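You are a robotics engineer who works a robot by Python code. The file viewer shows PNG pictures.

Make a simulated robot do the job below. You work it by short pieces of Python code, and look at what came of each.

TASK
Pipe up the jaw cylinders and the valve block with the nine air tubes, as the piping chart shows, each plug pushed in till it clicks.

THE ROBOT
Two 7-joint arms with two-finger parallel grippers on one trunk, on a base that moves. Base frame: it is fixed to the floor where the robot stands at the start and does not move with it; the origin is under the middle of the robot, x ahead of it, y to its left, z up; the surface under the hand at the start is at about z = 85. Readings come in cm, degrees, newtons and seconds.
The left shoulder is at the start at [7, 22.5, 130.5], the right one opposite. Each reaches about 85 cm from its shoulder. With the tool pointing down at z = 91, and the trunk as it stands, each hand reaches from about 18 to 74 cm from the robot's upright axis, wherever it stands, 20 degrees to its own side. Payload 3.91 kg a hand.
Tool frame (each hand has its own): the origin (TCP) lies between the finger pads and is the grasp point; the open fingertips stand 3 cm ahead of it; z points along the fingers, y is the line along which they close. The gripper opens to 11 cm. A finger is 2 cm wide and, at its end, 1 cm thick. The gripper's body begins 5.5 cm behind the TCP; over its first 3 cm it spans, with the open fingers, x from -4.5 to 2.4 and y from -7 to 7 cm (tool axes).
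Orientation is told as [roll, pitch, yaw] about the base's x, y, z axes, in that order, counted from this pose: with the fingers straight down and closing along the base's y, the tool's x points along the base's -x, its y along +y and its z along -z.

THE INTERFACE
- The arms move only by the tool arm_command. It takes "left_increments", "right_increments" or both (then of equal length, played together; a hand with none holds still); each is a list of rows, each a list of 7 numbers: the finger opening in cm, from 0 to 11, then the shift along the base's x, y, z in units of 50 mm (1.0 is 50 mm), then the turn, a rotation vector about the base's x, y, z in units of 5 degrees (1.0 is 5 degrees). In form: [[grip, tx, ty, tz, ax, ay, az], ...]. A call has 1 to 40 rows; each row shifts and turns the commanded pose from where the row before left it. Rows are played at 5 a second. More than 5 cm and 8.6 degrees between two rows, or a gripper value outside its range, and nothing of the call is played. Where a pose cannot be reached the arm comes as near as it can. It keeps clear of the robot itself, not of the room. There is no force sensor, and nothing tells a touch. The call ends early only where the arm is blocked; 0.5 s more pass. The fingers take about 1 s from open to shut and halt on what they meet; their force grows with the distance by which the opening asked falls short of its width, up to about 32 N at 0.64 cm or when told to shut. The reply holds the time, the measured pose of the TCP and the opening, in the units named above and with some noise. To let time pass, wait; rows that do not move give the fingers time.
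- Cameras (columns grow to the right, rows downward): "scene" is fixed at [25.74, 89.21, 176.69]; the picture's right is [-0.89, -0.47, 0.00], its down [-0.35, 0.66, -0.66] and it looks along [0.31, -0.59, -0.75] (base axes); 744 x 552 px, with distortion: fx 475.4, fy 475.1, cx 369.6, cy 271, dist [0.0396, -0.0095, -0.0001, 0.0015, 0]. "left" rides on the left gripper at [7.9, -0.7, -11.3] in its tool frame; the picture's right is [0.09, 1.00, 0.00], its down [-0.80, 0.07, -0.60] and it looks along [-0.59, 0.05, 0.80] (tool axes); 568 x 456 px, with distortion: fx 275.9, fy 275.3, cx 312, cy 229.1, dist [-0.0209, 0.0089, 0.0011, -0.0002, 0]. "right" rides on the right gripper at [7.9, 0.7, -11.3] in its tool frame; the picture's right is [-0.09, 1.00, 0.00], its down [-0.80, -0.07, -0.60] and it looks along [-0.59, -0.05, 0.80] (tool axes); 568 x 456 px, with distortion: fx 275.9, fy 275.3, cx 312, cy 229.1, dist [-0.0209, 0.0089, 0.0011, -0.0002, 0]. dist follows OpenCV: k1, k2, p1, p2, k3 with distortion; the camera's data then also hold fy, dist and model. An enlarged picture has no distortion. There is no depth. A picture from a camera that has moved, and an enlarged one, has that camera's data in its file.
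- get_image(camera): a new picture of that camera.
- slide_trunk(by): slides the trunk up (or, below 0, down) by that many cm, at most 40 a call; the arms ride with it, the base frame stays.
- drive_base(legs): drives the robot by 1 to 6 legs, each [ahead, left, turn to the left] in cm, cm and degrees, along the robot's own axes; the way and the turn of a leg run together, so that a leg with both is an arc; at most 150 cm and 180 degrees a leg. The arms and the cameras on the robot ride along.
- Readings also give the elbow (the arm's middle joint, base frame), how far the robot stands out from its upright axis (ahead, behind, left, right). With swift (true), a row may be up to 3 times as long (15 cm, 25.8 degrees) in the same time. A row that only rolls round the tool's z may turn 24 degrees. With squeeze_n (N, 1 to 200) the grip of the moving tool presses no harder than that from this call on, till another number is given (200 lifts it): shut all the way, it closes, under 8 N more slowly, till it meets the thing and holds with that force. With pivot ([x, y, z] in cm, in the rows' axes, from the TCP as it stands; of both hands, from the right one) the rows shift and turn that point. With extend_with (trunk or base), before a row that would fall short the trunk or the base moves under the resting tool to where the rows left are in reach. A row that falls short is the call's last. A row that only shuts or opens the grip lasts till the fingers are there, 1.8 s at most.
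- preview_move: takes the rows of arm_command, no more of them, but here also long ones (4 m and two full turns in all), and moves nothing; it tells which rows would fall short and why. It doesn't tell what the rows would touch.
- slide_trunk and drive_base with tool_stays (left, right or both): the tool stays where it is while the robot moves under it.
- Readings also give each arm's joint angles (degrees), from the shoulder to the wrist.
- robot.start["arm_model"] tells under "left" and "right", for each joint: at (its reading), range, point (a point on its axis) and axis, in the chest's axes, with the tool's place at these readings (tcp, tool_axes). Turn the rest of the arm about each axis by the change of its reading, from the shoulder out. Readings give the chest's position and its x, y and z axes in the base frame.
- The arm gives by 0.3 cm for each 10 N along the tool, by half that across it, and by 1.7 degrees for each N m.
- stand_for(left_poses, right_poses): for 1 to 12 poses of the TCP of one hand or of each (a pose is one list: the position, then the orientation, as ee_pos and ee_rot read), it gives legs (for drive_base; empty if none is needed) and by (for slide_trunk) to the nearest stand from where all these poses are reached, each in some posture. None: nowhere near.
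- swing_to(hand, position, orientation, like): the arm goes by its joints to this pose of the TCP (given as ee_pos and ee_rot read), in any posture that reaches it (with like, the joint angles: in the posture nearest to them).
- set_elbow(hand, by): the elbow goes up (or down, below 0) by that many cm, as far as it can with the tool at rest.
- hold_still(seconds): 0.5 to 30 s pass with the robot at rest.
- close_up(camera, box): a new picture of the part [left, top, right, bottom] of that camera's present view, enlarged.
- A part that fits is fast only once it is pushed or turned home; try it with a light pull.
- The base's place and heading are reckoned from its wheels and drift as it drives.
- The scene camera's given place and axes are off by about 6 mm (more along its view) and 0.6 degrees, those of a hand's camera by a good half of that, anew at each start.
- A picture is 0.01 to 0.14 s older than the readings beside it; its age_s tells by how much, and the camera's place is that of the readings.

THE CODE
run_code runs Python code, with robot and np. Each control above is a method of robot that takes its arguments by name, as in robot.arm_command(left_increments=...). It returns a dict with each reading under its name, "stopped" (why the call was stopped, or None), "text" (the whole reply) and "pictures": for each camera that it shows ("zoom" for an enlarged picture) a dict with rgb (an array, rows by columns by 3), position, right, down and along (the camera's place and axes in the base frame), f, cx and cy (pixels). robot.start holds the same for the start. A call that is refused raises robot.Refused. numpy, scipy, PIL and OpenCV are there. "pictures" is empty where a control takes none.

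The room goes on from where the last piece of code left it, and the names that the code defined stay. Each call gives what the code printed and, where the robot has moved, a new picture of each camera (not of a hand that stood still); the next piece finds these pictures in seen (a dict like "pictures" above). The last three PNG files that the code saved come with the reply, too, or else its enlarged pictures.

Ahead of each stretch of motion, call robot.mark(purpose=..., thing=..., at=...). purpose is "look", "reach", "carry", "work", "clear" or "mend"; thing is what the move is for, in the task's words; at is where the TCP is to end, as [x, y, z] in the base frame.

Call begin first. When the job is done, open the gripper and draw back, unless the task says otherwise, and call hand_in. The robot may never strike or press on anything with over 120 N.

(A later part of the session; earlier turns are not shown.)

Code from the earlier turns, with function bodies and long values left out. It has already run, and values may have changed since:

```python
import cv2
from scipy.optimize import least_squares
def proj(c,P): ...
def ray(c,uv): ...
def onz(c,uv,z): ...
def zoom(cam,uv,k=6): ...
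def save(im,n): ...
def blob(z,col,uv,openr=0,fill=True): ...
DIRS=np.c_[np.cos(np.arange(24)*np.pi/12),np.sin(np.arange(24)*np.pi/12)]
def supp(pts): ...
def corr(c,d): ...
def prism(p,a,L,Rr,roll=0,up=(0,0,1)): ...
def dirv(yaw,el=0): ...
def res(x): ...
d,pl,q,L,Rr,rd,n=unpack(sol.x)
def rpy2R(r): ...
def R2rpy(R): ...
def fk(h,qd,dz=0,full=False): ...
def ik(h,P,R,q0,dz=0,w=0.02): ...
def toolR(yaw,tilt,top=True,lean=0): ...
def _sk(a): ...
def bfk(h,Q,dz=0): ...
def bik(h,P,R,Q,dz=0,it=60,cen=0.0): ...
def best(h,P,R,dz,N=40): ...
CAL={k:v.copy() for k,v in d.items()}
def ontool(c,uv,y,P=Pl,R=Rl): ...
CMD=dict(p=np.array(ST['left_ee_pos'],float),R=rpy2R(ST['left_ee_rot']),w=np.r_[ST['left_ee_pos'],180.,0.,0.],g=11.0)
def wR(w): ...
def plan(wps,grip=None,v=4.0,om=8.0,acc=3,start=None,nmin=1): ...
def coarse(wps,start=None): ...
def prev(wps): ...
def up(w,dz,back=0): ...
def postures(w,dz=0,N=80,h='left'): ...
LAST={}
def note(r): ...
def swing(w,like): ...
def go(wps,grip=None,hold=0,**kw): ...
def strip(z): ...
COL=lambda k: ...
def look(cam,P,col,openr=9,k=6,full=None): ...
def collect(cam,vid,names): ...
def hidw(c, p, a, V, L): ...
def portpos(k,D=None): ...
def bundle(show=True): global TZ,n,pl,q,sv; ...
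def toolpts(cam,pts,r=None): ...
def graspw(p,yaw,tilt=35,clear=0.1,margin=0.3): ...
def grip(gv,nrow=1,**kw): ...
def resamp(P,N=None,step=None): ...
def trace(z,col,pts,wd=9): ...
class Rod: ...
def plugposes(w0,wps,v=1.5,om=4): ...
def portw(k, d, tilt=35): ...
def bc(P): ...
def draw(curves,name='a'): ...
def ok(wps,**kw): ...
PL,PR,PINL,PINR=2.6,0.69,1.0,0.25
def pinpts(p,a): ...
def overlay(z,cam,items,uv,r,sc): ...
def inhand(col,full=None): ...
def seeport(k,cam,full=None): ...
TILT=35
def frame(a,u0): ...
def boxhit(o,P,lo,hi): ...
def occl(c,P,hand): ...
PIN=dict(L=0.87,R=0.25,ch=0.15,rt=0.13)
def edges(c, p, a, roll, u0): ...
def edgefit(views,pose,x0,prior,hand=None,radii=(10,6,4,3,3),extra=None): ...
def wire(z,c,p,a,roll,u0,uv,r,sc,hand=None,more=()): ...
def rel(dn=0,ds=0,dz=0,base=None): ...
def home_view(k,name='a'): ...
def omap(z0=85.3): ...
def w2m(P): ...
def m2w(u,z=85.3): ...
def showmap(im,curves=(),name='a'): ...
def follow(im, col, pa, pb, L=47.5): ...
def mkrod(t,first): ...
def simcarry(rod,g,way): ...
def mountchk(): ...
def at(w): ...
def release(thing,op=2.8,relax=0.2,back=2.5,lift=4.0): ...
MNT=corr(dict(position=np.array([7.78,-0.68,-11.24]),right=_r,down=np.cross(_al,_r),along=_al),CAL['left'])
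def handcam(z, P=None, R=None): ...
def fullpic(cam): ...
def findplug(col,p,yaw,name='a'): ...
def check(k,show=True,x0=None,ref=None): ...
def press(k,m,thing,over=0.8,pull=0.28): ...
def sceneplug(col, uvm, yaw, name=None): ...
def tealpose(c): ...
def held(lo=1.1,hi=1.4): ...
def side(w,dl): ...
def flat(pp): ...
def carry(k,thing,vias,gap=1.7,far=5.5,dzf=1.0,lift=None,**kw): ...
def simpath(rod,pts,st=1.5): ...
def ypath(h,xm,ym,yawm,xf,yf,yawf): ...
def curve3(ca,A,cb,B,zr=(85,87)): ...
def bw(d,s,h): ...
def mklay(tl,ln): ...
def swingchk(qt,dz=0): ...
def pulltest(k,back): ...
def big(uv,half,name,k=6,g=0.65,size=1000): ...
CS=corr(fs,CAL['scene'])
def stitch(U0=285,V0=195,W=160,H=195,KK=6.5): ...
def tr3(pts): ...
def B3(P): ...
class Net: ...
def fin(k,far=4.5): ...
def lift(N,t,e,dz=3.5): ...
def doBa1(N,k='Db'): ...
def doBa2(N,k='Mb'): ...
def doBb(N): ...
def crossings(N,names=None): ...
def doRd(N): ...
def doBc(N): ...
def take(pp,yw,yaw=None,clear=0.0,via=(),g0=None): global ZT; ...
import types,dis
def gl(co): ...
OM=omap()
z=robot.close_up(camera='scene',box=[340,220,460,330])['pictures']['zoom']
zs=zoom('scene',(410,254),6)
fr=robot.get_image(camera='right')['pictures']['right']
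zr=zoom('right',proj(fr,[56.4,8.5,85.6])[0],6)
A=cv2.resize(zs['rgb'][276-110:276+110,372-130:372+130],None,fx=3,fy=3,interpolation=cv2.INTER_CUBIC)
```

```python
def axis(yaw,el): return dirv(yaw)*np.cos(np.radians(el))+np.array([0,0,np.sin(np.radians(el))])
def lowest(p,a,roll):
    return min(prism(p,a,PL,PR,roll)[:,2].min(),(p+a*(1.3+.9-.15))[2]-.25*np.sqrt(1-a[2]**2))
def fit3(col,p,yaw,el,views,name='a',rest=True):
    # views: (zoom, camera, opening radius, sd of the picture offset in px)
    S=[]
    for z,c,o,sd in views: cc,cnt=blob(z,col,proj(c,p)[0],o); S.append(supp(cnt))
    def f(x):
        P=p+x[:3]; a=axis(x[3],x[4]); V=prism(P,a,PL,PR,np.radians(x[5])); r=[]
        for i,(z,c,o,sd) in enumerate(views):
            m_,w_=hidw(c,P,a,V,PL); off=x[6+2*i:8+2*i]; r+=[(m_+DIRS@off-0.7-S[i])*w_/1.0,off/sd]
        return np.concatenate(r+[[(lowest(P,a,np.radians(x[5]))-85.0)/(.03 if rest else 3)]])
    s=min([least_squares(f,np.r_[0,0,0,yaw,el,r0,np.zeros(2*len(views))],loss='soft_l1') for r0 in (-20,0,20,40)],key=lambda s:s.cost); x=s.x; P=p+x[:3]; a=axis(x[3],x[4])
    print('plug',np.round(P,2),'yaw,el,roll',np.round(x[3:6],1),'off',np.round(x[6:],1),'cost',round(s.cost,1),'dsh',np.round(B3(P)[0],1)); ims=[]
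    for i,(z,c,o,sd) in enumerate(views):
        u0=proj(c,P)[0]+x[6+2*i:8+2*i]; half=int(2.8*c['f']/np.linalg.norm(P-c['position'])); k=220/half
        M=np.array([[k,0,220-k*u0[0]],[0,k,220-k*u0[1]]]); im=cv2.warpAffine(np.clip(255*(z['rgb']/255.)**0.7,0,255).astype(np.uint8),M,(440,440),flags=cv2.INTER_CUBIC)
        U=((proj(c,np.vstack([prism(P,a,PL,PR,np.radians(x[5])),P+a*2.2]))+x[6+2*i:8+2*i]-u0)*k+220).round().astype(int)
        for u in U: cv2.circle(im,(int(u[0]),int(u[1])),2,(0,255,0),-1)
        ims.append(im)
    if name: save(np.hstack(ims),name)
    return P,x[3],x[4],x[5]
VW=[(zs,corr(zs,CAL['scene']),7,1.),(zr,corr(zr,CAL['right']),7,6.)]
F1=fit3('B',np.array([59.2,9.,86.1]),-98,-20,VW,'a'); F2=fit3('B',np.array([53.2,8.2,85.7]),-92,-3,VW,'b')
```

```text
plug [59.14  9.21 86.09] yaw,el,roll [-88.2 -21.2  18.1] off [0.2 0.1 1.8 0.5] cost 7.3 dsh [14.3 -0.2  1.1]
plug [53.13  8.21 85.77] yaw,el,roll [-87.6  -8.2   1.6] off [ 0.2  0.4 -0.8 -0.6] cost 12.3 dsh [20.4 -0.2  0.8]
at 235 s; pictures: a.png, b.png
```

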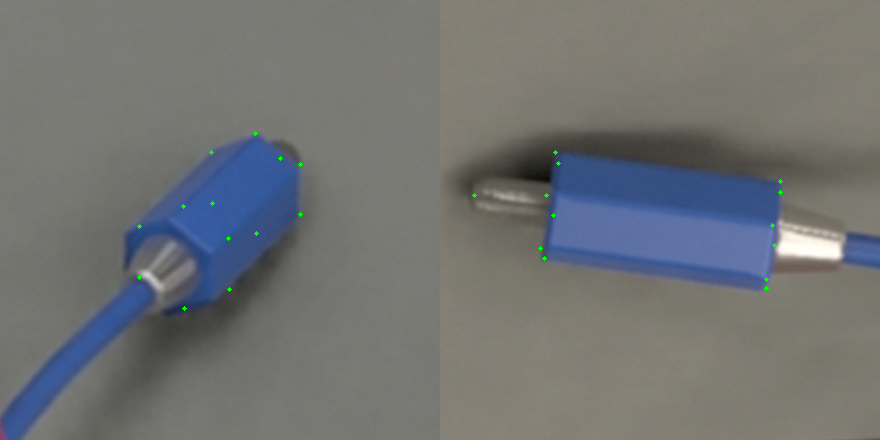

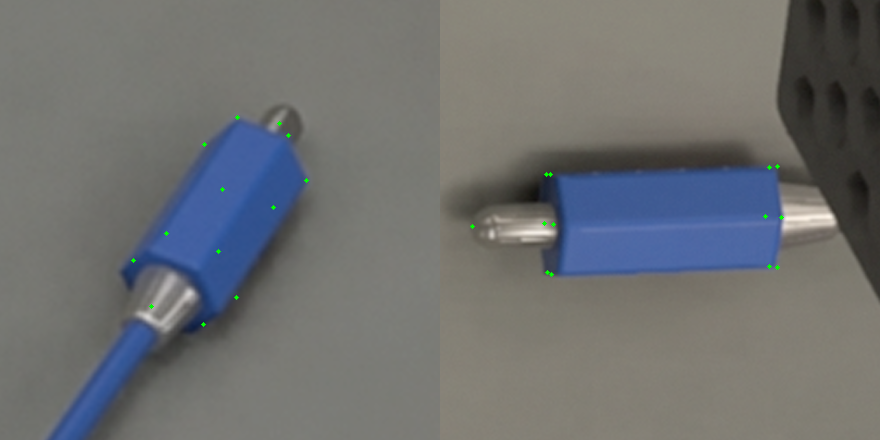

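```python
print([n_ for n_ in gl(edgefit.__code__) if isinstance(globals().get(n_),types.FunctionType)])
```

```text
['least_squares', 'edges', 'map_coordinates', 'frame', 'proj', 'occl']
at 235 s; pictures: none, as the robot has not moved
```

```python
def efit(P,yaw,el,V,name='a',rest=.05,hand=None,starts=None,radii=(10,6,4,3,3)):
    def pose(x):
        a=axis(x[3],x[4]); u=np.array([0,0,1.])-a*a[2]; return P+x[:3],a,np.radians(x[5]),u/np.linalg.norm(u)
    def pri(x):
        p,a,r,_=pose(x); return np.array([(lowest(p,a,r)-85.0)/rest])
    rs=[edgefit(V,pose,np.r_[0,0,0,yaw+dy,el+de,r0],pri,hand,radii=radii) for dy,de,r0 in (starts or [(dy,de,r0) for dy in (-3,3) for de in (-4,4) for r0 in (0,20,40)])]
    rs.sort(key=lambda r:r[2]-.6*r[3]); x=rs[0][0]; p,a,roll,u0=pose(x)
    print('plug',np.round(p,2),'yaw,el,roll',np.round(x[3:],1),'low',round(lowest(p,a,roll),2),'alts',[(np.round(r[0][3:],0).tolist(),round(r[2]-.6*r[3])) for r in rs[:4]])
    if name:
        ims=[]
        for z,c,_,_ in V:
            half=2.7*c['f']/np.linalg.norm(p-c['position']); k=max(1,int(round(220/half))); im=wire(z,c,p,a,roll,u0,proj(c,p)[0],220//k,k,hand); ims.append(cv2.resize(im,(440,440)))
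        save(np.hstack(ims),name)
    return p,x[3],x[4],x[5]
cr=corr(zr,CAL['right']); cs_=corr(zs,CAL['scene'])
F1=efit(F1[0],-88,-21,[(zs,cs_,.7,1.2),(zr,cr,1.,.7)],'a'); F2=efit(F2[0],-88,-4,[(zs,cs_,.7,1.2),(zr,cr,1.,.7)],'b')
```

```text
plug [59.19  9.28 86.05] yaw,el,roll [-93.3 -15.3  18. ] low 85.06 alts [([-93.0, -15.0, 18.0], -99), ([-92.0, -17.0, 21.0], -96), ([-92.0, -17.0, 20.0], -96), ([-89.0, -20.0, 20.0], -95)]
plug [53.2   8.2  85.62] yaw,el,roll [-92.8   1.   -0.8] low 85.0 alts [([-93.0, 1.0, -1.0], -108), ([-93.0, 1.0, -1.0], -106), ([-93.0, 1.0, -1.0], -106), ([-93.0, 1.0, -1.0], -106)]
at 235 s; pictures: a.png, b.png
```

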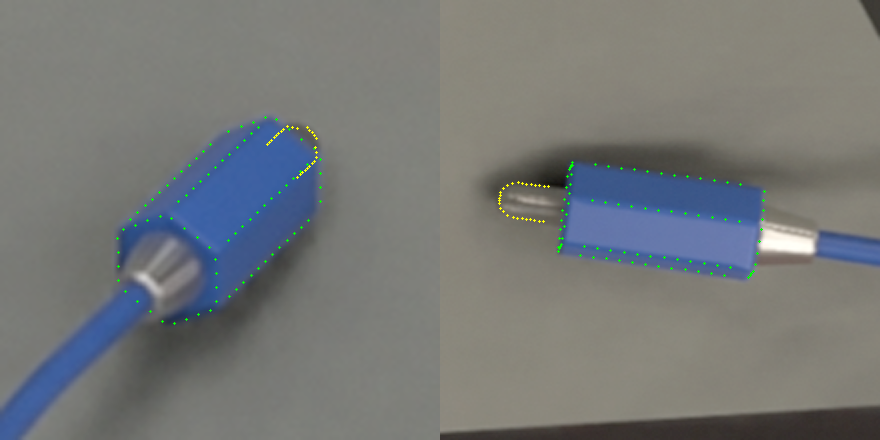

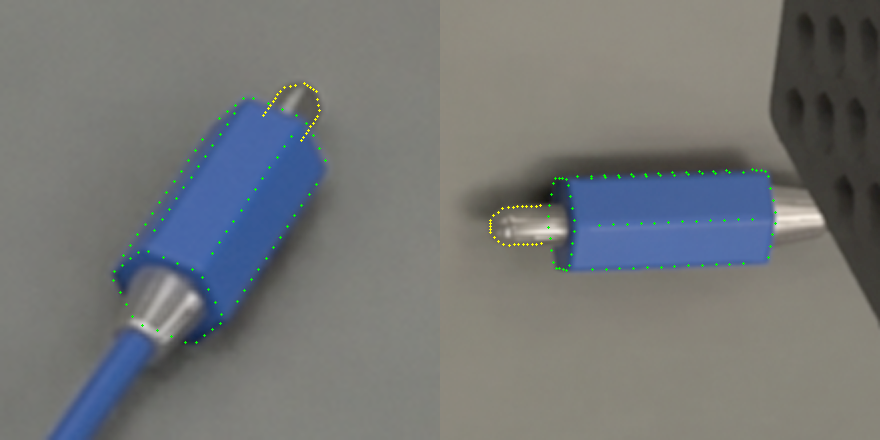

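```python
def grasp3(p,yaw,el,deep=0.0,margin=0.35):
    t=np.radians(TILT); a=axis(yaw,el); u=np.array([0,0,1.])-a*a[2]; u/=np.linalg.norm(u)
    P=p+a*(1.3-margin-np.cos(t)-3*np.sin(t))+u*(np.sin(t)+3*np.cos(t)-0.53-deep)
    return np.r_[P,yaw,TILT+el]
g=grasp3(F1[0],-93,-16,0.12); print(g)
way=[np.r_[bw(10,18,25.5),-20,32],np.r_[bw(13,5,21),-65,25],up(g,4.5)]
nxt=[g,up(g,3),np.r_[bw(12,-2.5,9.5),-45,28],up(portw('Db',4.3),.7),portw('Db',-1)]
if ok(way+nxt):
    robot.mark(purpose='reach',thing='blue plug for valve D',at=at(g))
    go(way,grip=3.0,hold=1)
    fl=fullpic('left'); zl=zoom('left',proj(handcam(fl),F1[0])[0],6); zs=zoom('scene',proj(CS,F1[0])[0],6); save(zs['rgb'],'b')
    F=efit(F1[0],-93,-16,[(zl,handcam(zl),1.2,.7)],'a',starts=[(0,-3,18),(0,3,18),(0,0,18)],radii=(25,15,10,6,4,3))
```

```text
[ 59.239  10.155  88.778 -93.     19.   ]
t 239.0 pos [59.6, 10.37, 93.36] rot [0.0, 19.0, 87.0] open 3.01 q [  95   20 -127   66  -43   30 -126]  
   err [0.36 0.22 0.08] [0. 0. 0.] base [0.02, 0.06, -0.2] trunk [-80.0, 14.0]
{"left joints allow a turn about the tool's z of": [60.0, -330.0]}
plug [58.95  9.12 85.92] yaw,el,roll [-92.8 -13.3  25.3] low 84.96 alts [([-93.0, -13.0, 25.0], -32), ([-93.0, -13.0, 25.0], -32), ([-93.0, -13.0, 25.0], -32)]
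at 239 s; pictures: scene, left, b.png, a.png
```

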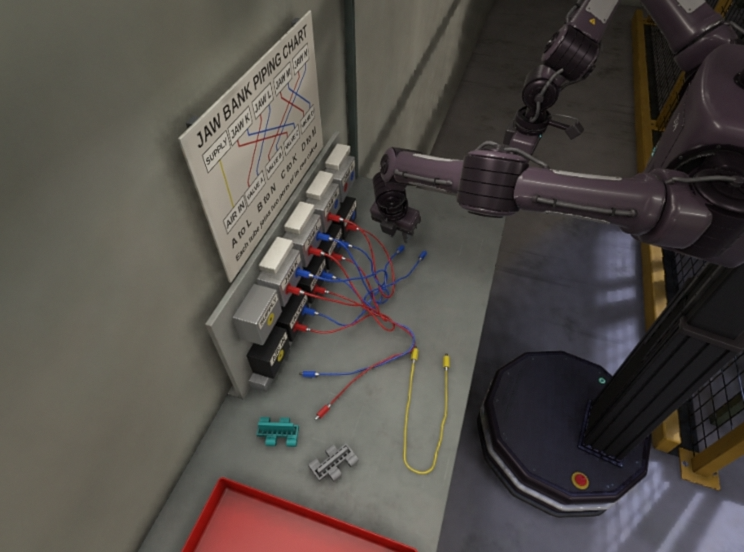

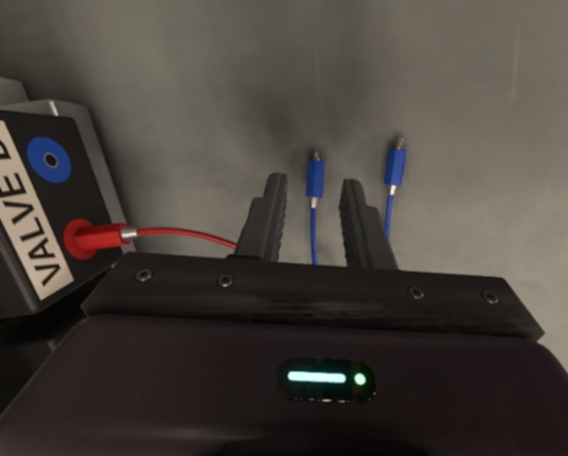

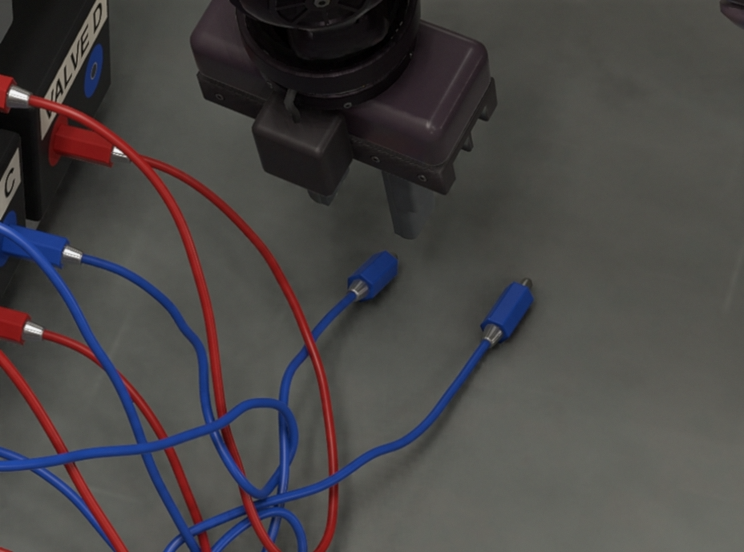

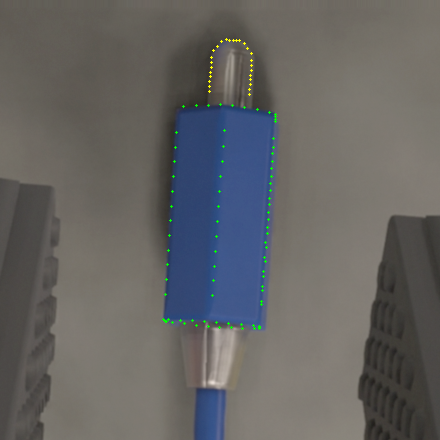

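```python
def take3(g,via=None,g0=None):
    global ZT
    rows,e,_=plan((via or [up(g,1.3)])+[g],grip=g0,v=2.0,acc=2); rows+=[[e['g'],0,0,0,0,0,0],[0.,0,0,0,0,0,0]]; e['g']=0.
    r=robot.arm_command(left_increments=rows); CMD.update(e); note(r)
    ZT=z=zoom('left',(314,200),4.5); save(np.clip(255*(z['rgb']/255.)**0.75,0,255).astype(np.uint8),'a'); return g
o=CMD['p']+CMD['R']@MNT['position']; pp=o+(F[0]-o)*(86.0-o[2])/(F[0][2]-o[2])
g=grasp3(pp,-92.8,-15.3,0.12); print(g); take3(g); print(held())
```

```text
[ 58.995  10.014  88.716 -92.8    19.7  ]
t 241.0 pos [59.34, 10.29, 88.66] rot [0.3, 19.8, 86.9] open 1.1 q [  89   18 -128   61  -39   30 -128]  
   err [ 0.34  0.28 -0.06] [-0.09  0.29 -0.4 ] base [0.02, 0.06, -0.2] trunk [-80.0, 14.0]
{"left joints allow a turn about the tool's z of": [60.0, -350.0]}
GRIP DOUBTFUL 1.1
False
at 241 s; pictures: scene, left, a.png
```

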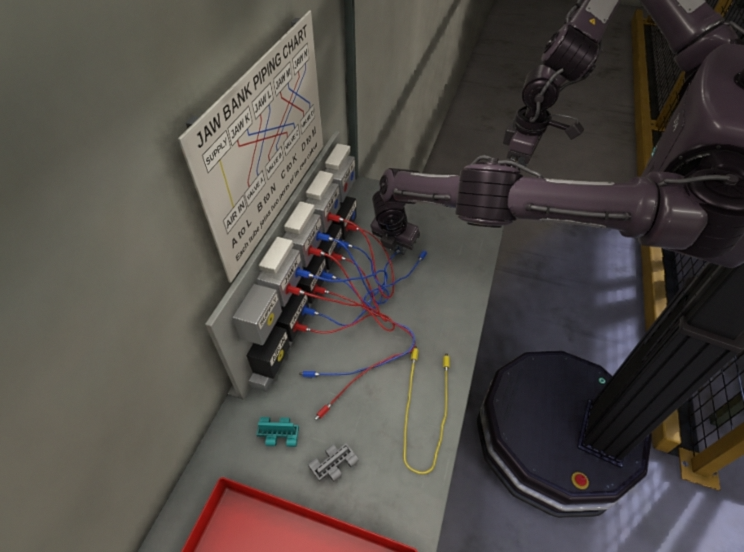

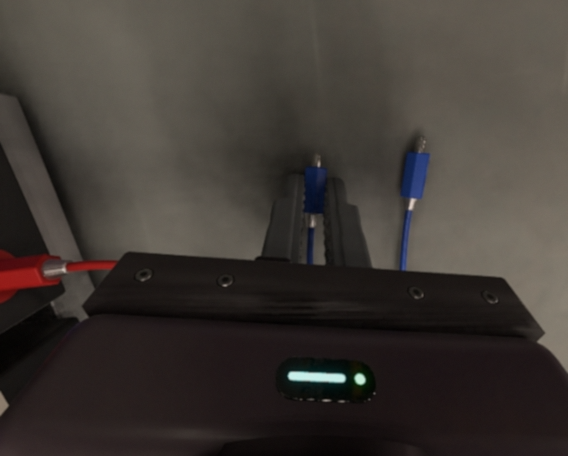

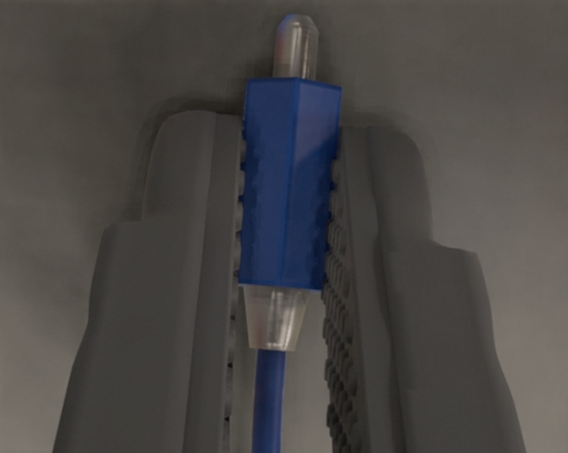

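```python
m=carry('Db','blue tube to valve D',[np.r_[bw(11.5,-2.5,9.3),-42,28]],gap=1.8,far=4.3,dzf=0.5,lift=up(CMD['w'],2.5),v=2.6)
```

```text
t 245.1 pos [69.63, 7.36, 93.43] rot [0.0, 35.2, -171.1] open 1.1 q [  79   11 -100   56  -50  -30  -42]  
   err [ 0.34  0.24 -0.04] [ 0.03 -0.2  -0.15] base [0.02, 0.06, -0.2] trunk [-80.0, 14.0]
{"left joints allow a turn about the tool's z of": [160.0, -320.0]}
hand shift [0.3  0.23] scene port px [-0.2  0.3]
in hand [fwd,left,up,yaw,pitch,roll] [ 0.14 -0.07  0.26  0.06  2.19  6.5 ] alts [(0.03, -32), (0.03, -29), (0.34, -38), (0.06, -30)]
tip-port [n,s,z] [-0.46  0.16  0.29] shoulder gap 1.36 axis yaw,el 0.1 2.2
at 245 s; pictures: scene, left, a.png
```

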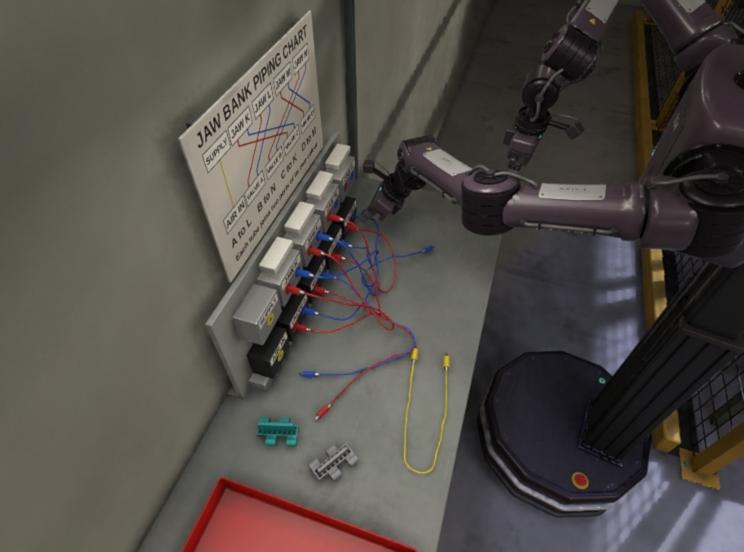

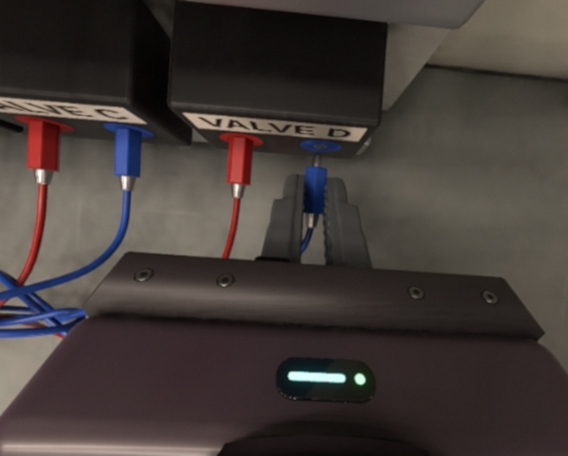

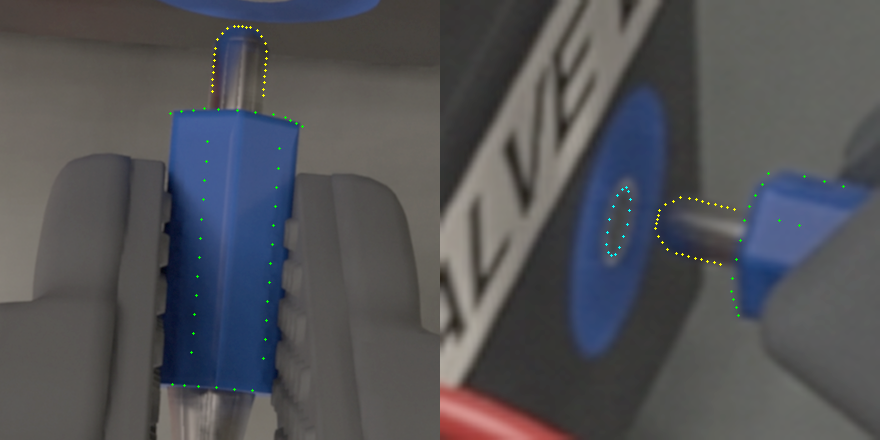

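```python
m=check('Db',x0=np.array([0.14,-0.04,0.24,0,1.5,30]))
```

```text
hand shift [0.3  0.23] scene port px [-0.3  0.1]
in hand [fwd,left,up,yaw,pitch,roll] [ 0.14 -0.08  0.26  0.22  2.34 26.63] alts [(0.35, -38)]
tip-port [n,s,z] [-0.46  0.17  0.3 ] shoulder gap 1.36 axis yaw,el 0.2 2.3
at 245 s; pictures: a.png
```

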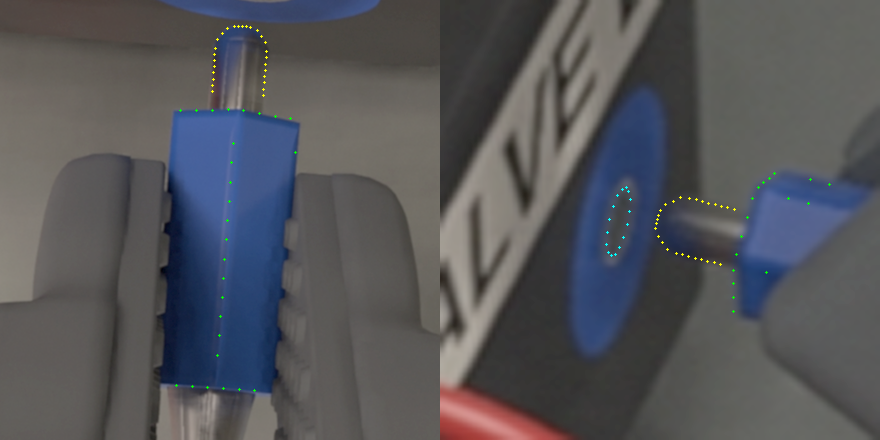

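```python
def press(k,m,thing,over=0.85,pull=0.22):
    e=m['e']; w0=CMD['w'].copy(); gap=m['gap']; off=0.5*((np.array(LAST['left_ee_pos'])-CMD['p'])@n+m['sh']@n)
    robot.mark(purpose='work',thing=thing,at=at(rel(gap,-e[1],-e[2])))
    d1=max(0.05,gap-1.3); ds=np.r_[d1,np.linspace(d1,gap+over,int(np.ceil((gap+over-d1)/.33))+1)[1:]]; dd=np.diff(np.r_[0,ds])
    rows=[[0.]+[float(x) for x in (d*n+((-e[1]*sv+[0,0,-e[2]]) if i==0 else 0))/5]+[0.,0,0] for i,d in enumerate(dd)]+[[0.,0,0,0,0,0,0]]
    r=robot.arm_command(left_increments=rows); w=rel(gap+over,-e[1],-e[2],w0); CMD.update(w=w,p=w[:3].copy()); note(r)
    lag=(CMD['p']-r['left_ee_pos'])@n+off; h1=home_view(k,None); print('lag under push',round(lag,2),'chest x',r['chest position'][0])
    if abs(lag-over+.1)>0.3 or r['stopped']: save(h1,'a'); print('NOT AS EXPECTED'); return False
    go([rel(-over-pull)],v=0.4,acc=1,hold=1); h2=home_view(k,None); lag=(CMD['p']-LAST['left_ee_pos'])@n+off
    print('lag under pull',round(lag,2),'chest x',LAST['chest position'][0]); save(np.vstack([h1[20:320],h2[20:320]]),'a'); return True
print(press('Db',m,'blue plug into valve D'))
```

```text
t 247.0 pos [71.04, 7.52, 93.23] rot [-0.4, 34.4, -171.2] open 1.1 q [  78    7 -100   47  -49  -27  -46]  
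   err [-0.45  0.22  0.06] [ 0.23  0.64 -0.02] base [0.0, 0.06, -0.2] trunk [-80.0, 14.0]
{"left joints allow a turn about the tool's z of": [160.0, -310.0]}
lag under push 0.75 chest x 0.15
t 247.9 pos [71.01, 7.51, 93.18] rot [-0.1, 35.4, -170.9] open 1.1 q [  78    9 -101   51  -49  -29  -44]  
   err [0.57 0.38 0.01] [ 0.14 -0.38  0.11] base [0.06, 0.06, -0.2] trunk [-80.0, 14.0]
{"left joints allow a turn about the tool's z of": [160.0, -310.0]}
lag under pull -0.29 chest x 0.81
True
at 248 s; pictures: scene, left, a.png
```

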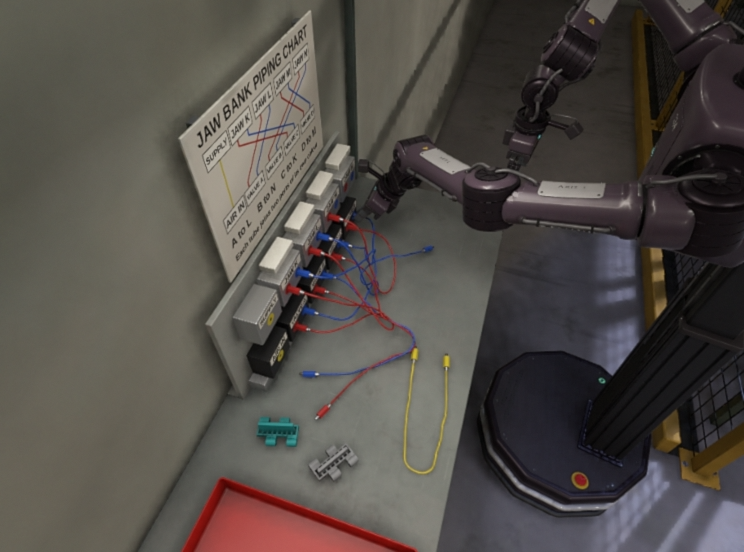

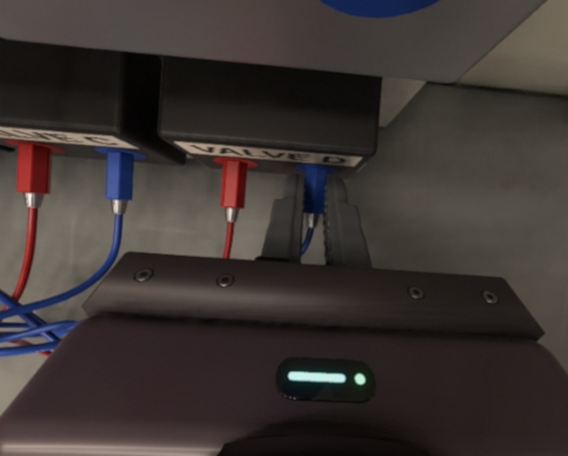

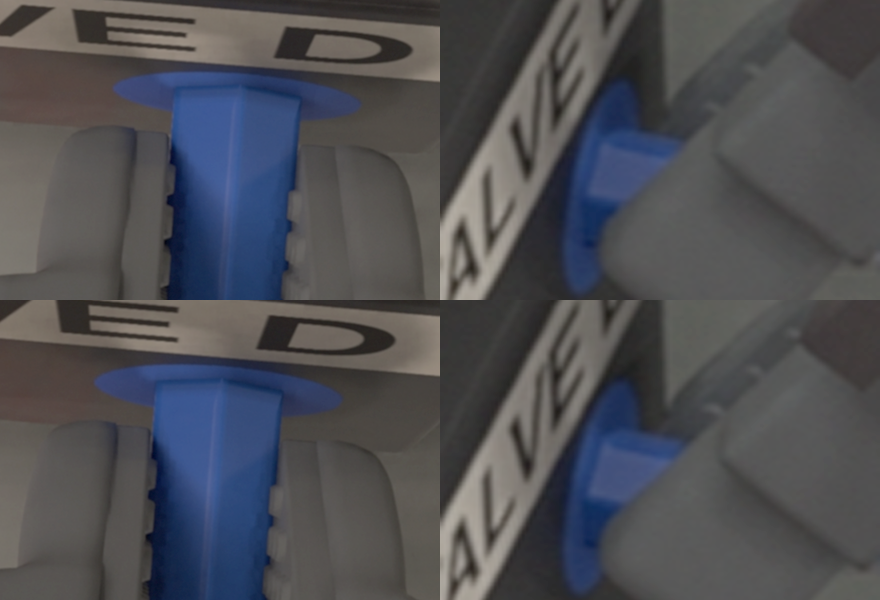

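```python
zs=zoom('scene',(410,262),6); save(np.clip(255*(zs['rgb']/255.)**0.7,0,255).astype(np.uint8),'b')
p0=onz(CS,(429.5,249.2),85.7); print(p0)
zr=zoom('right',proj(robot.get_image(camera='right')['pictures']['right'],p0)[0],6); save(zr['rgb'],'c')
F2=efit(p0,-130,-5,[(zs,corr(zs,CAL['scene']),.7,1.2),(zr,corr(zr,CAL['right']),1.,.7)],'a',radii=(25,15,10,6,4,3),starts=[(dy,de,r0) for dy in (-8,0,8) for de in (-8,4) for r0 in (0,30)])
```

```text
[52.414  5.388 85.7  ]
plug [52.59  5.62 86.13] yaw,el,roll [-111.1  -21.5   62. ] low 85.09 alts [([-111.0, -22.0, 62.0], -88), ([-115.0, -18.0, 59.0], -85), ([-119.0, -19.0, 51.0], -83), ([-116.0, -17.0, 59.0], -82)]
at 248 s; pictures: b.png, c.png, a.png
```

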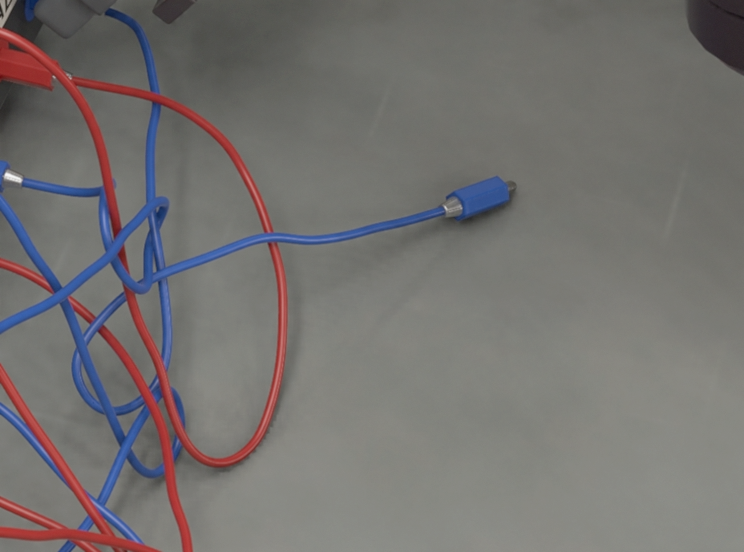

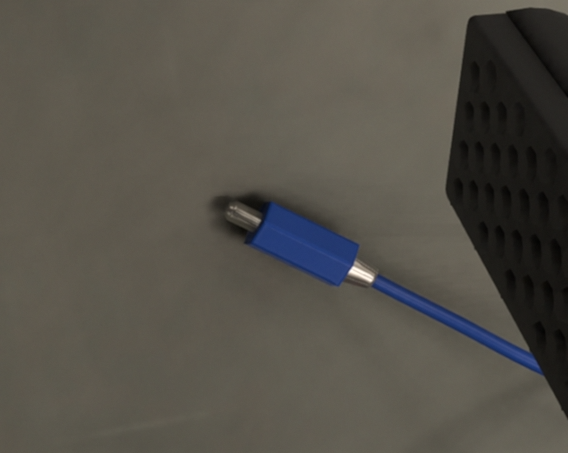

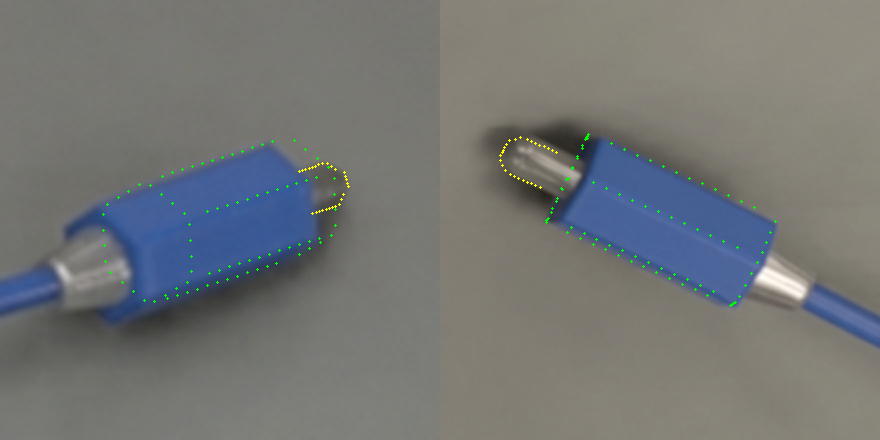

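```python
def lines2(c1,A,c2,B):
    n1=np.cross(ray(c1,A[0])[1],ray(c1,A[1])[1]); n2=np.cross(ray(c2,B[0])[1],ray(c2,B[1])[1]); a=np.cross(n1,n2); a/=np.linalg.norm(a)
    if a@(ray(c1,A[1])[1]-ray(c1,A[0])[1])<0: a=-a
    print('yaw,el',np.degrees(np.arctan2(a[1],a[0])).round(1),np.degrees(np.arcsin(a[2])).round(1),'plane angle',np.degrees(np.arccos(abs(n1@n2)/np.linalg.norm(n1)/np.linalg.norm(n2))).round(0)); return a
cs_=corr(zs,CAL['scene']); cr=corr(zr,CAL['right'])
a=lines2(cs_,[(444,209.8),(515,186)],cr,[(372,280),(228,209)])
p0=onz(cs_,(481,197.5),85.9); print(p0)
yw=np.degrees(np.arctan2(a[1],a[0])); el=np.degrees(np.arcsin(a[2]))
Fs=efit(p0,yw,el,[(zs,cs_,.7,1.2)],'a',starts=[(0,0,r0) for r0 in (0,15,30,45)])
Fr=efit(onz(cr,(303,244),85.9),yw,el,[(zr,cr,1.,.8)],'b',starts=[(0,0,r0) for r0 in (0,15,30,45)])
```

```text
yaw,el -116.9 -14.3 plane angle 17.0
[52.716  5.654 85.9  ]
plug [52.88  5.67 85.84] yaw,el,roll [-117.9  -10.8   58.7] low 85.0 alts [([-118.0, -11.0, 59.0], -66), ([-118.0, -11.0, -1.0], -66), ([-118.0, -11.0, 10.0], -63), ([-117.0, -13.0, 13.0], -59)]
plug [52.84  5.72 85.8 ] yaw,el,roll [-118.5   -9.    -2.6] low 85.0 alts [([-118.0, -9.0, -3.0], -44), ([-118.0, -10.0, 50.0], -43), ([-111.0, -25.0, 52.0], -35), ([-111.0, -25.0, -1.0], -35)]
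at 248 s; pictures: a.png, b.png
```

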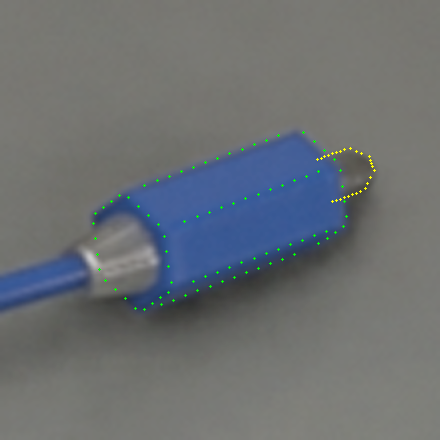

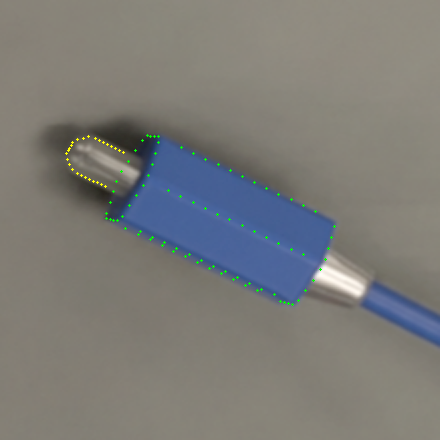

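```python
P2=np.array([52.86,5.7,85.82]); g=grasp3(P2,-118,-10,0.08); print(g)
w_=rel(-2.3+.28,0,3); way=[np.r_[bw(13.5,-3,12.5),-50,31],up(g,4.5)]
nxt=[g,up(g,3),np.r_[bw(17.5,-1,11.5),-75,29],np.r_[bw(13,3.5,19.5),-25,33],up(portw('Mb',4.3),.7),portw('Mb',-1)]
if ok([w_]+way+nxt):
    release('blue plug in valve D',op=2.8,relax=0.28,back=2.3,lift=3)
    robot.mark(purpose='reach',thing='other plug of the blue tube from valve D',at=at(g))
    go(way,grip=3.0,hold=1)
    fl=fullpic('left'); zl=zoom('left',proj(handcam(fl),P2)[0],6); zs=zoom('scene',proj(CS,P2)[0],6); save(zs['rgb'],'b')
    cc,_=blob(zl,'B',proj(handcam(zl),P2)[0],9); p0=onz(handcam(zl),cc,85.82)
    F=efit(p0,-118,-10,[(zl,handcam(zl),1.2,.7)],'a',starts=[(0,-3,0),(0,3,0),(0,0,20)],radii=(15,10,6,4,3))
```

```text
[  53.398    6.711   88.48  -118.      25.   ]
t 249.9 pos [68.71, 7.01, 96.19] rot [0.2, 34.9, -170.9] open 2.83 q [  82   13 -100   61  -55  -31  -38]  
   err [0.27 0.2  0.02] [-0.18  0.07 -0.06] base [0.02, 0.06, -0.2] trunk [-80.0, 14.0]
{"left joints allow a turn about the tool's z of": [170.0, -350.0]}
t 253.9 pos [53.72, 6.9, 92.92] rot [0.1, 25.0, 62.0] open 3.02 q [  96   18 -130   72  -40   38 -144]  
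   err [ 0.32  0.19 -0.06] [ 0.04  0.08 -0.04] base [0.02, 0.06, -0.2] trunk [-80.0, 14.0]
{"left joints allow a turn about the tool's z of": [40.0, -340.0]}
plug [52.69  5.47 85.82] yaw,el,roll [-117.5   -8.8    5.2] low 85.0 alts [([-117.0, -9.0, 5.0], -34), ([-117.0, -9.0, 5.0], -34), ([-117.0, -9.0, 5.0], -34)]
at 254 s; pictures: scene, left, b.png, a.png
```

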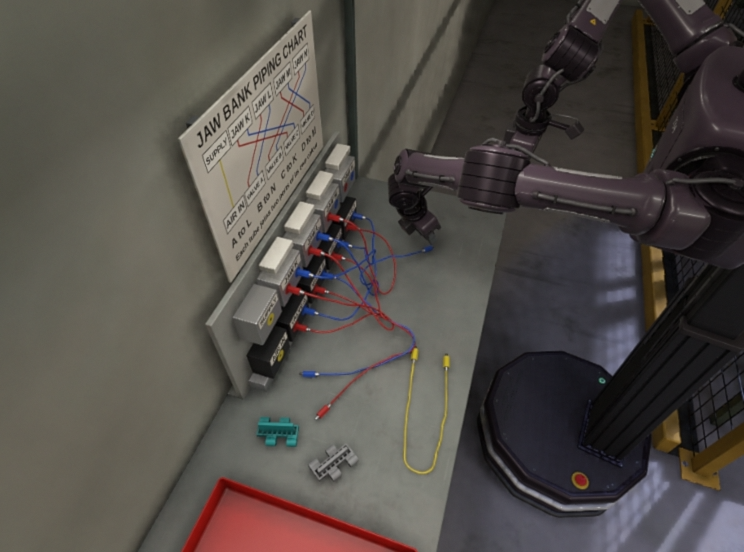

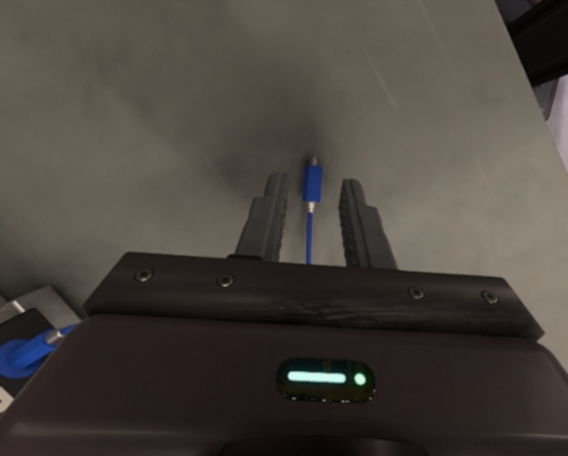

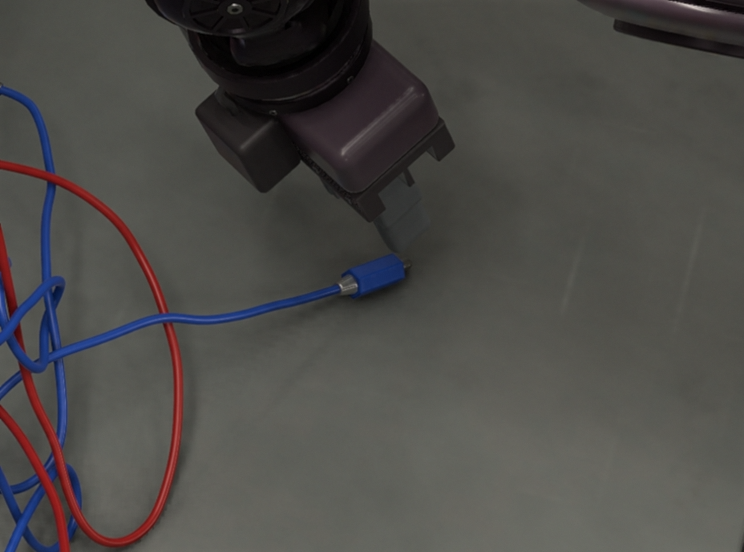

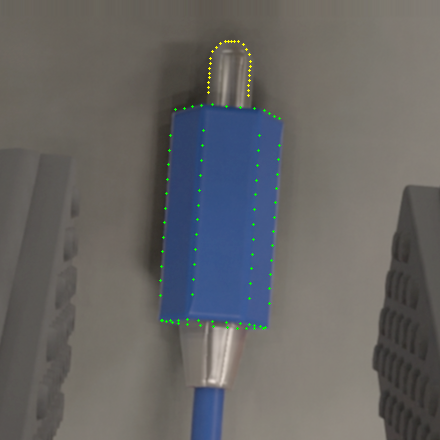

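```python
g=grasp3(F[0],-117.5,-9.5,0.08); take3(g); print(held(1.05))
```

```text
t 255.7 pos [53.57, 6.82, 88.53] rot [-0.2, 25.3, 62.1] open 1.26 q [  91   16 -130   67  -37   36 -145]  
   err [0.34 0.31 0.06] [ 0.09 -0.25 -0.31] base [0.02, 0.06, -0.2] trunk [-80.0, 14.0]
{"left joints allow a turn about the tool's z of": [40.0, -350.0]}
True
at 256 s; pictures: scene, left, a.png
```

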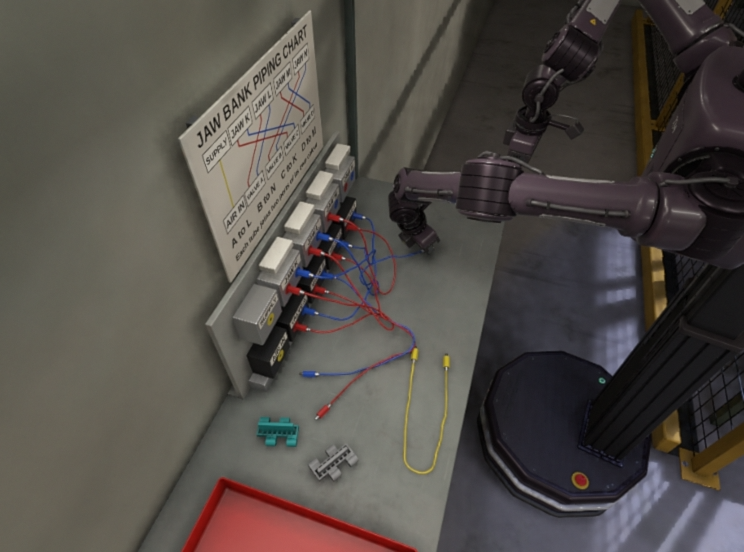

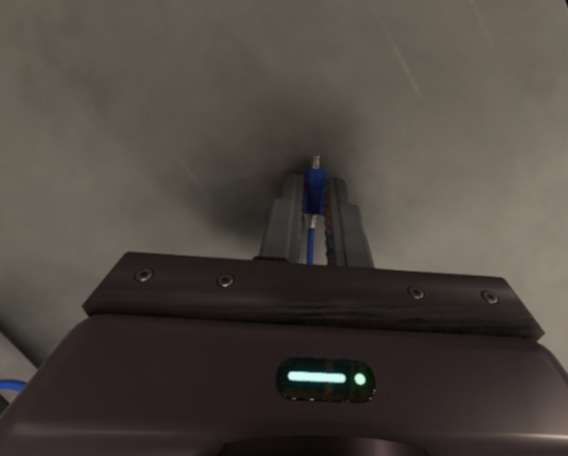

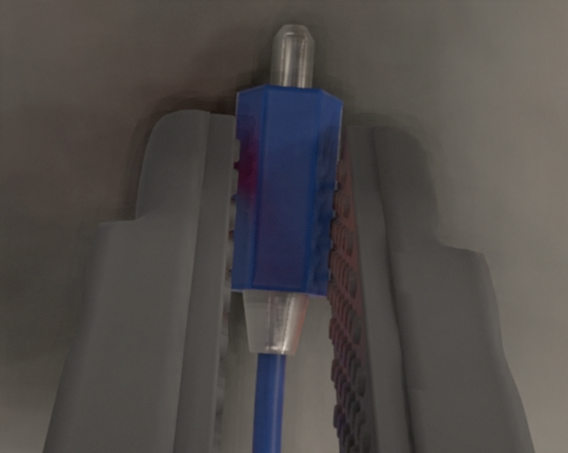

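```python
m=carry('Mb','blue tube from valve D to jaw M',[np.r_[bw(17,-0.5,11.5),-75,29],np.r_[bw(12.5,4,19),-25,33]],gap=1.8,far=4.3,dzf=0.5,lift=up(CMD['w'],2.5),v=2.8)
```

```text
t 260.6 pos [67.75, 18.21, 106.48] rot [-0.1, 35.0, -170.9] open 1.26 q [  96   32 -102   80  -62  -23  -36]  
   err [ 0.19  0.23 -0.01] [0.08 0.01 0.11] base [0.02, 0.06, -0.2] trunk [-80.0, 14.0]
{"left joints allow a turn about the tool's z of": [160.0, -360.0]}
hand shift [0.27 0.13] scene port px [-0.2 -0.1]
in hand [fwd,left,up,yaw,pitch,roll] [ 0.07 -0.02  0.02 -0.21  1.36  5.54] alts [(0.08, -44), (0.08, -44), (0.08, -44), (0.08, -40)]
tip-port [n,s,z] [-0.55  0.1   0.03] shoulder gap 1.45 axis yaw,el -0.2 1.4
at 261 s; pictures: scene, left, a.png
```

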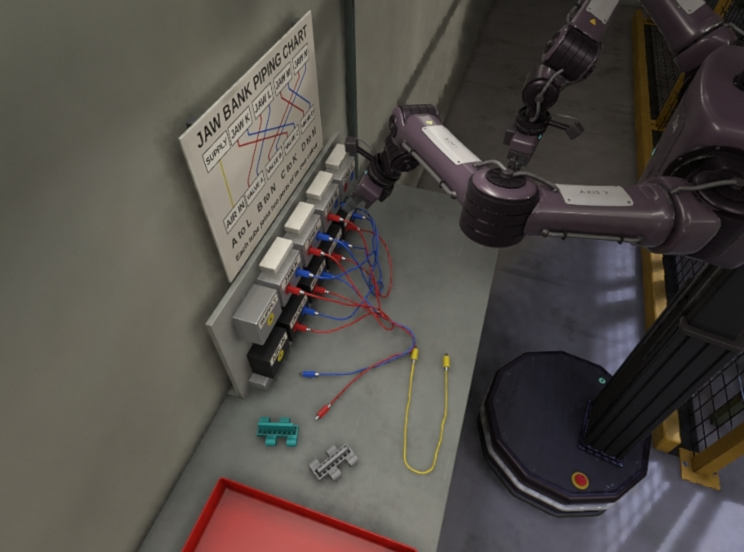

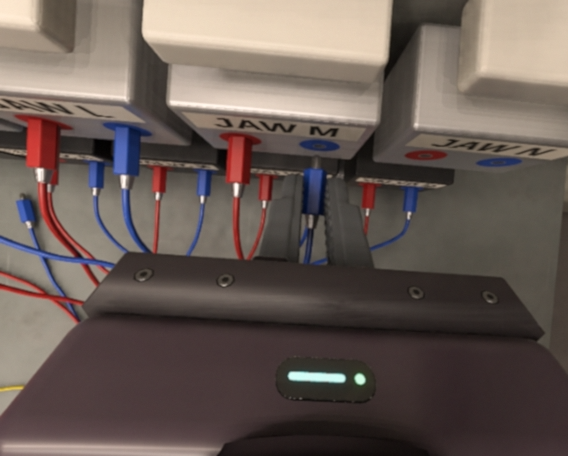

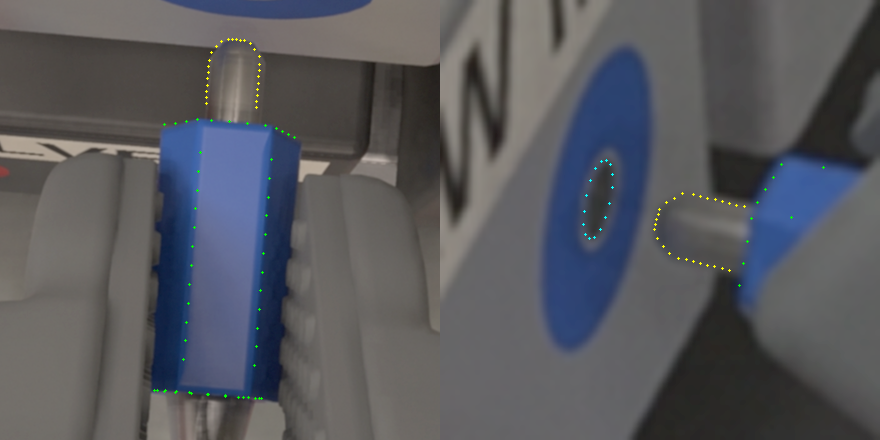

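```python
print(press('Mb',m,'blue plug into jaw M'))
```

```text
t 262.5 pos [69.3, 18.4, 106.53] rot [-0.3, 34.2, -171.3] open 1.26 q [  96   30 -102   73  -61  -20  -40]  
   err [-0.55  0.16  0.06] [ 0.12  0.83 -0.18] base [0.0, 0.06, -0.2] trunk [-80.0, 14.0]
{"left joints allow a turn about the tool's z of": [150.0, -360.0]}
lag under push 0.77 chest x 0.01
t 263.4 pos [69.23, 18.29, 106.4] rot [0.1, 35.4, -170.8] open 1.26 q [  97   31 -104   77  -60  -21  -37]  
   err [ 0.44  0.22 -0.07] [-0.02 -0.41  0.09] base [0.06, 0.06, -0.2] trunk [-80.0, 14.0]
{"left joints allow a turn about the tool's z of": [160.0, -360.0]}
lag under pull -0.22 chest x 0.78
True
at 263 s; pictures: scene, left, a.png
```

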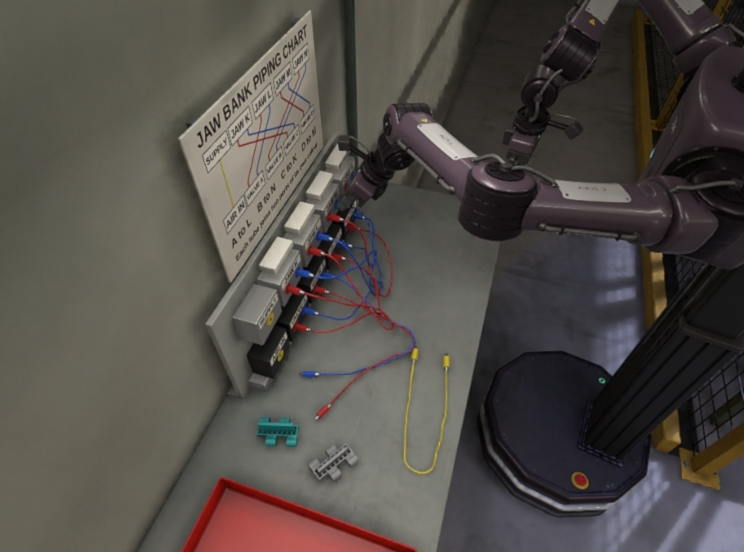

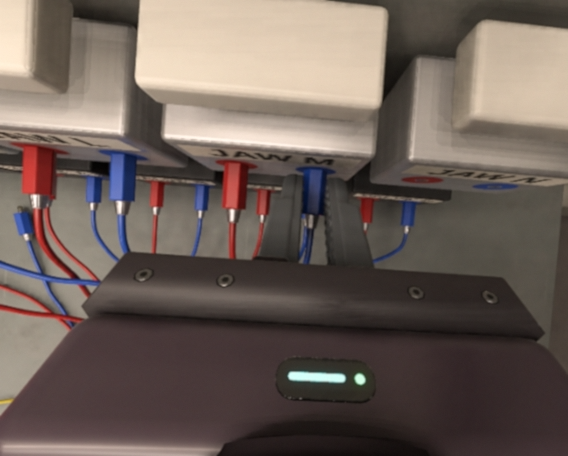

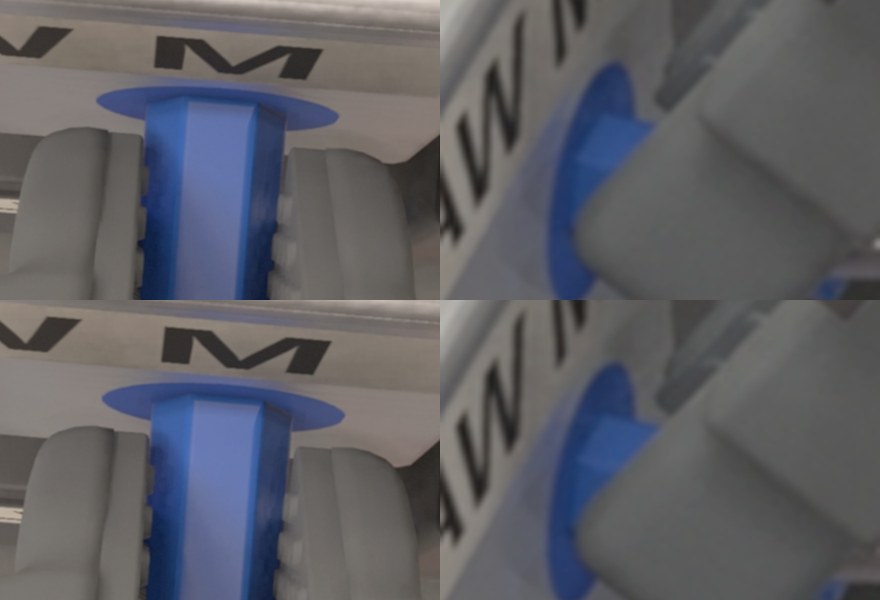

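```python
fs=robot.get_image(camera='scene')['pictures']['scene']; CS=corr(fs,CAL['scene'])
STIM=stitch(); im=STIM.copy()
for x in range(0,im.shape[1],100):
    for y in range(0,im.shape[0],100): cv2.drawMarker(im,(x,y),(0,255,0),cv2.MARKER_CROSS,8,1)
    cv2.putText(im,str(x),(x+2,14),0,0.45,(255,255,0),1)
for y in range(0,im.shape[0],100): cv2.putText(im,str(y),(2,y-3),0,0.45,(255,255,0),1)
save(im,'a'); z1=big((378,312),130,'b'); z2=big((392,350),200,'c')
```

```text
at 263 s; pictures: a.png, b.png, c.png
```

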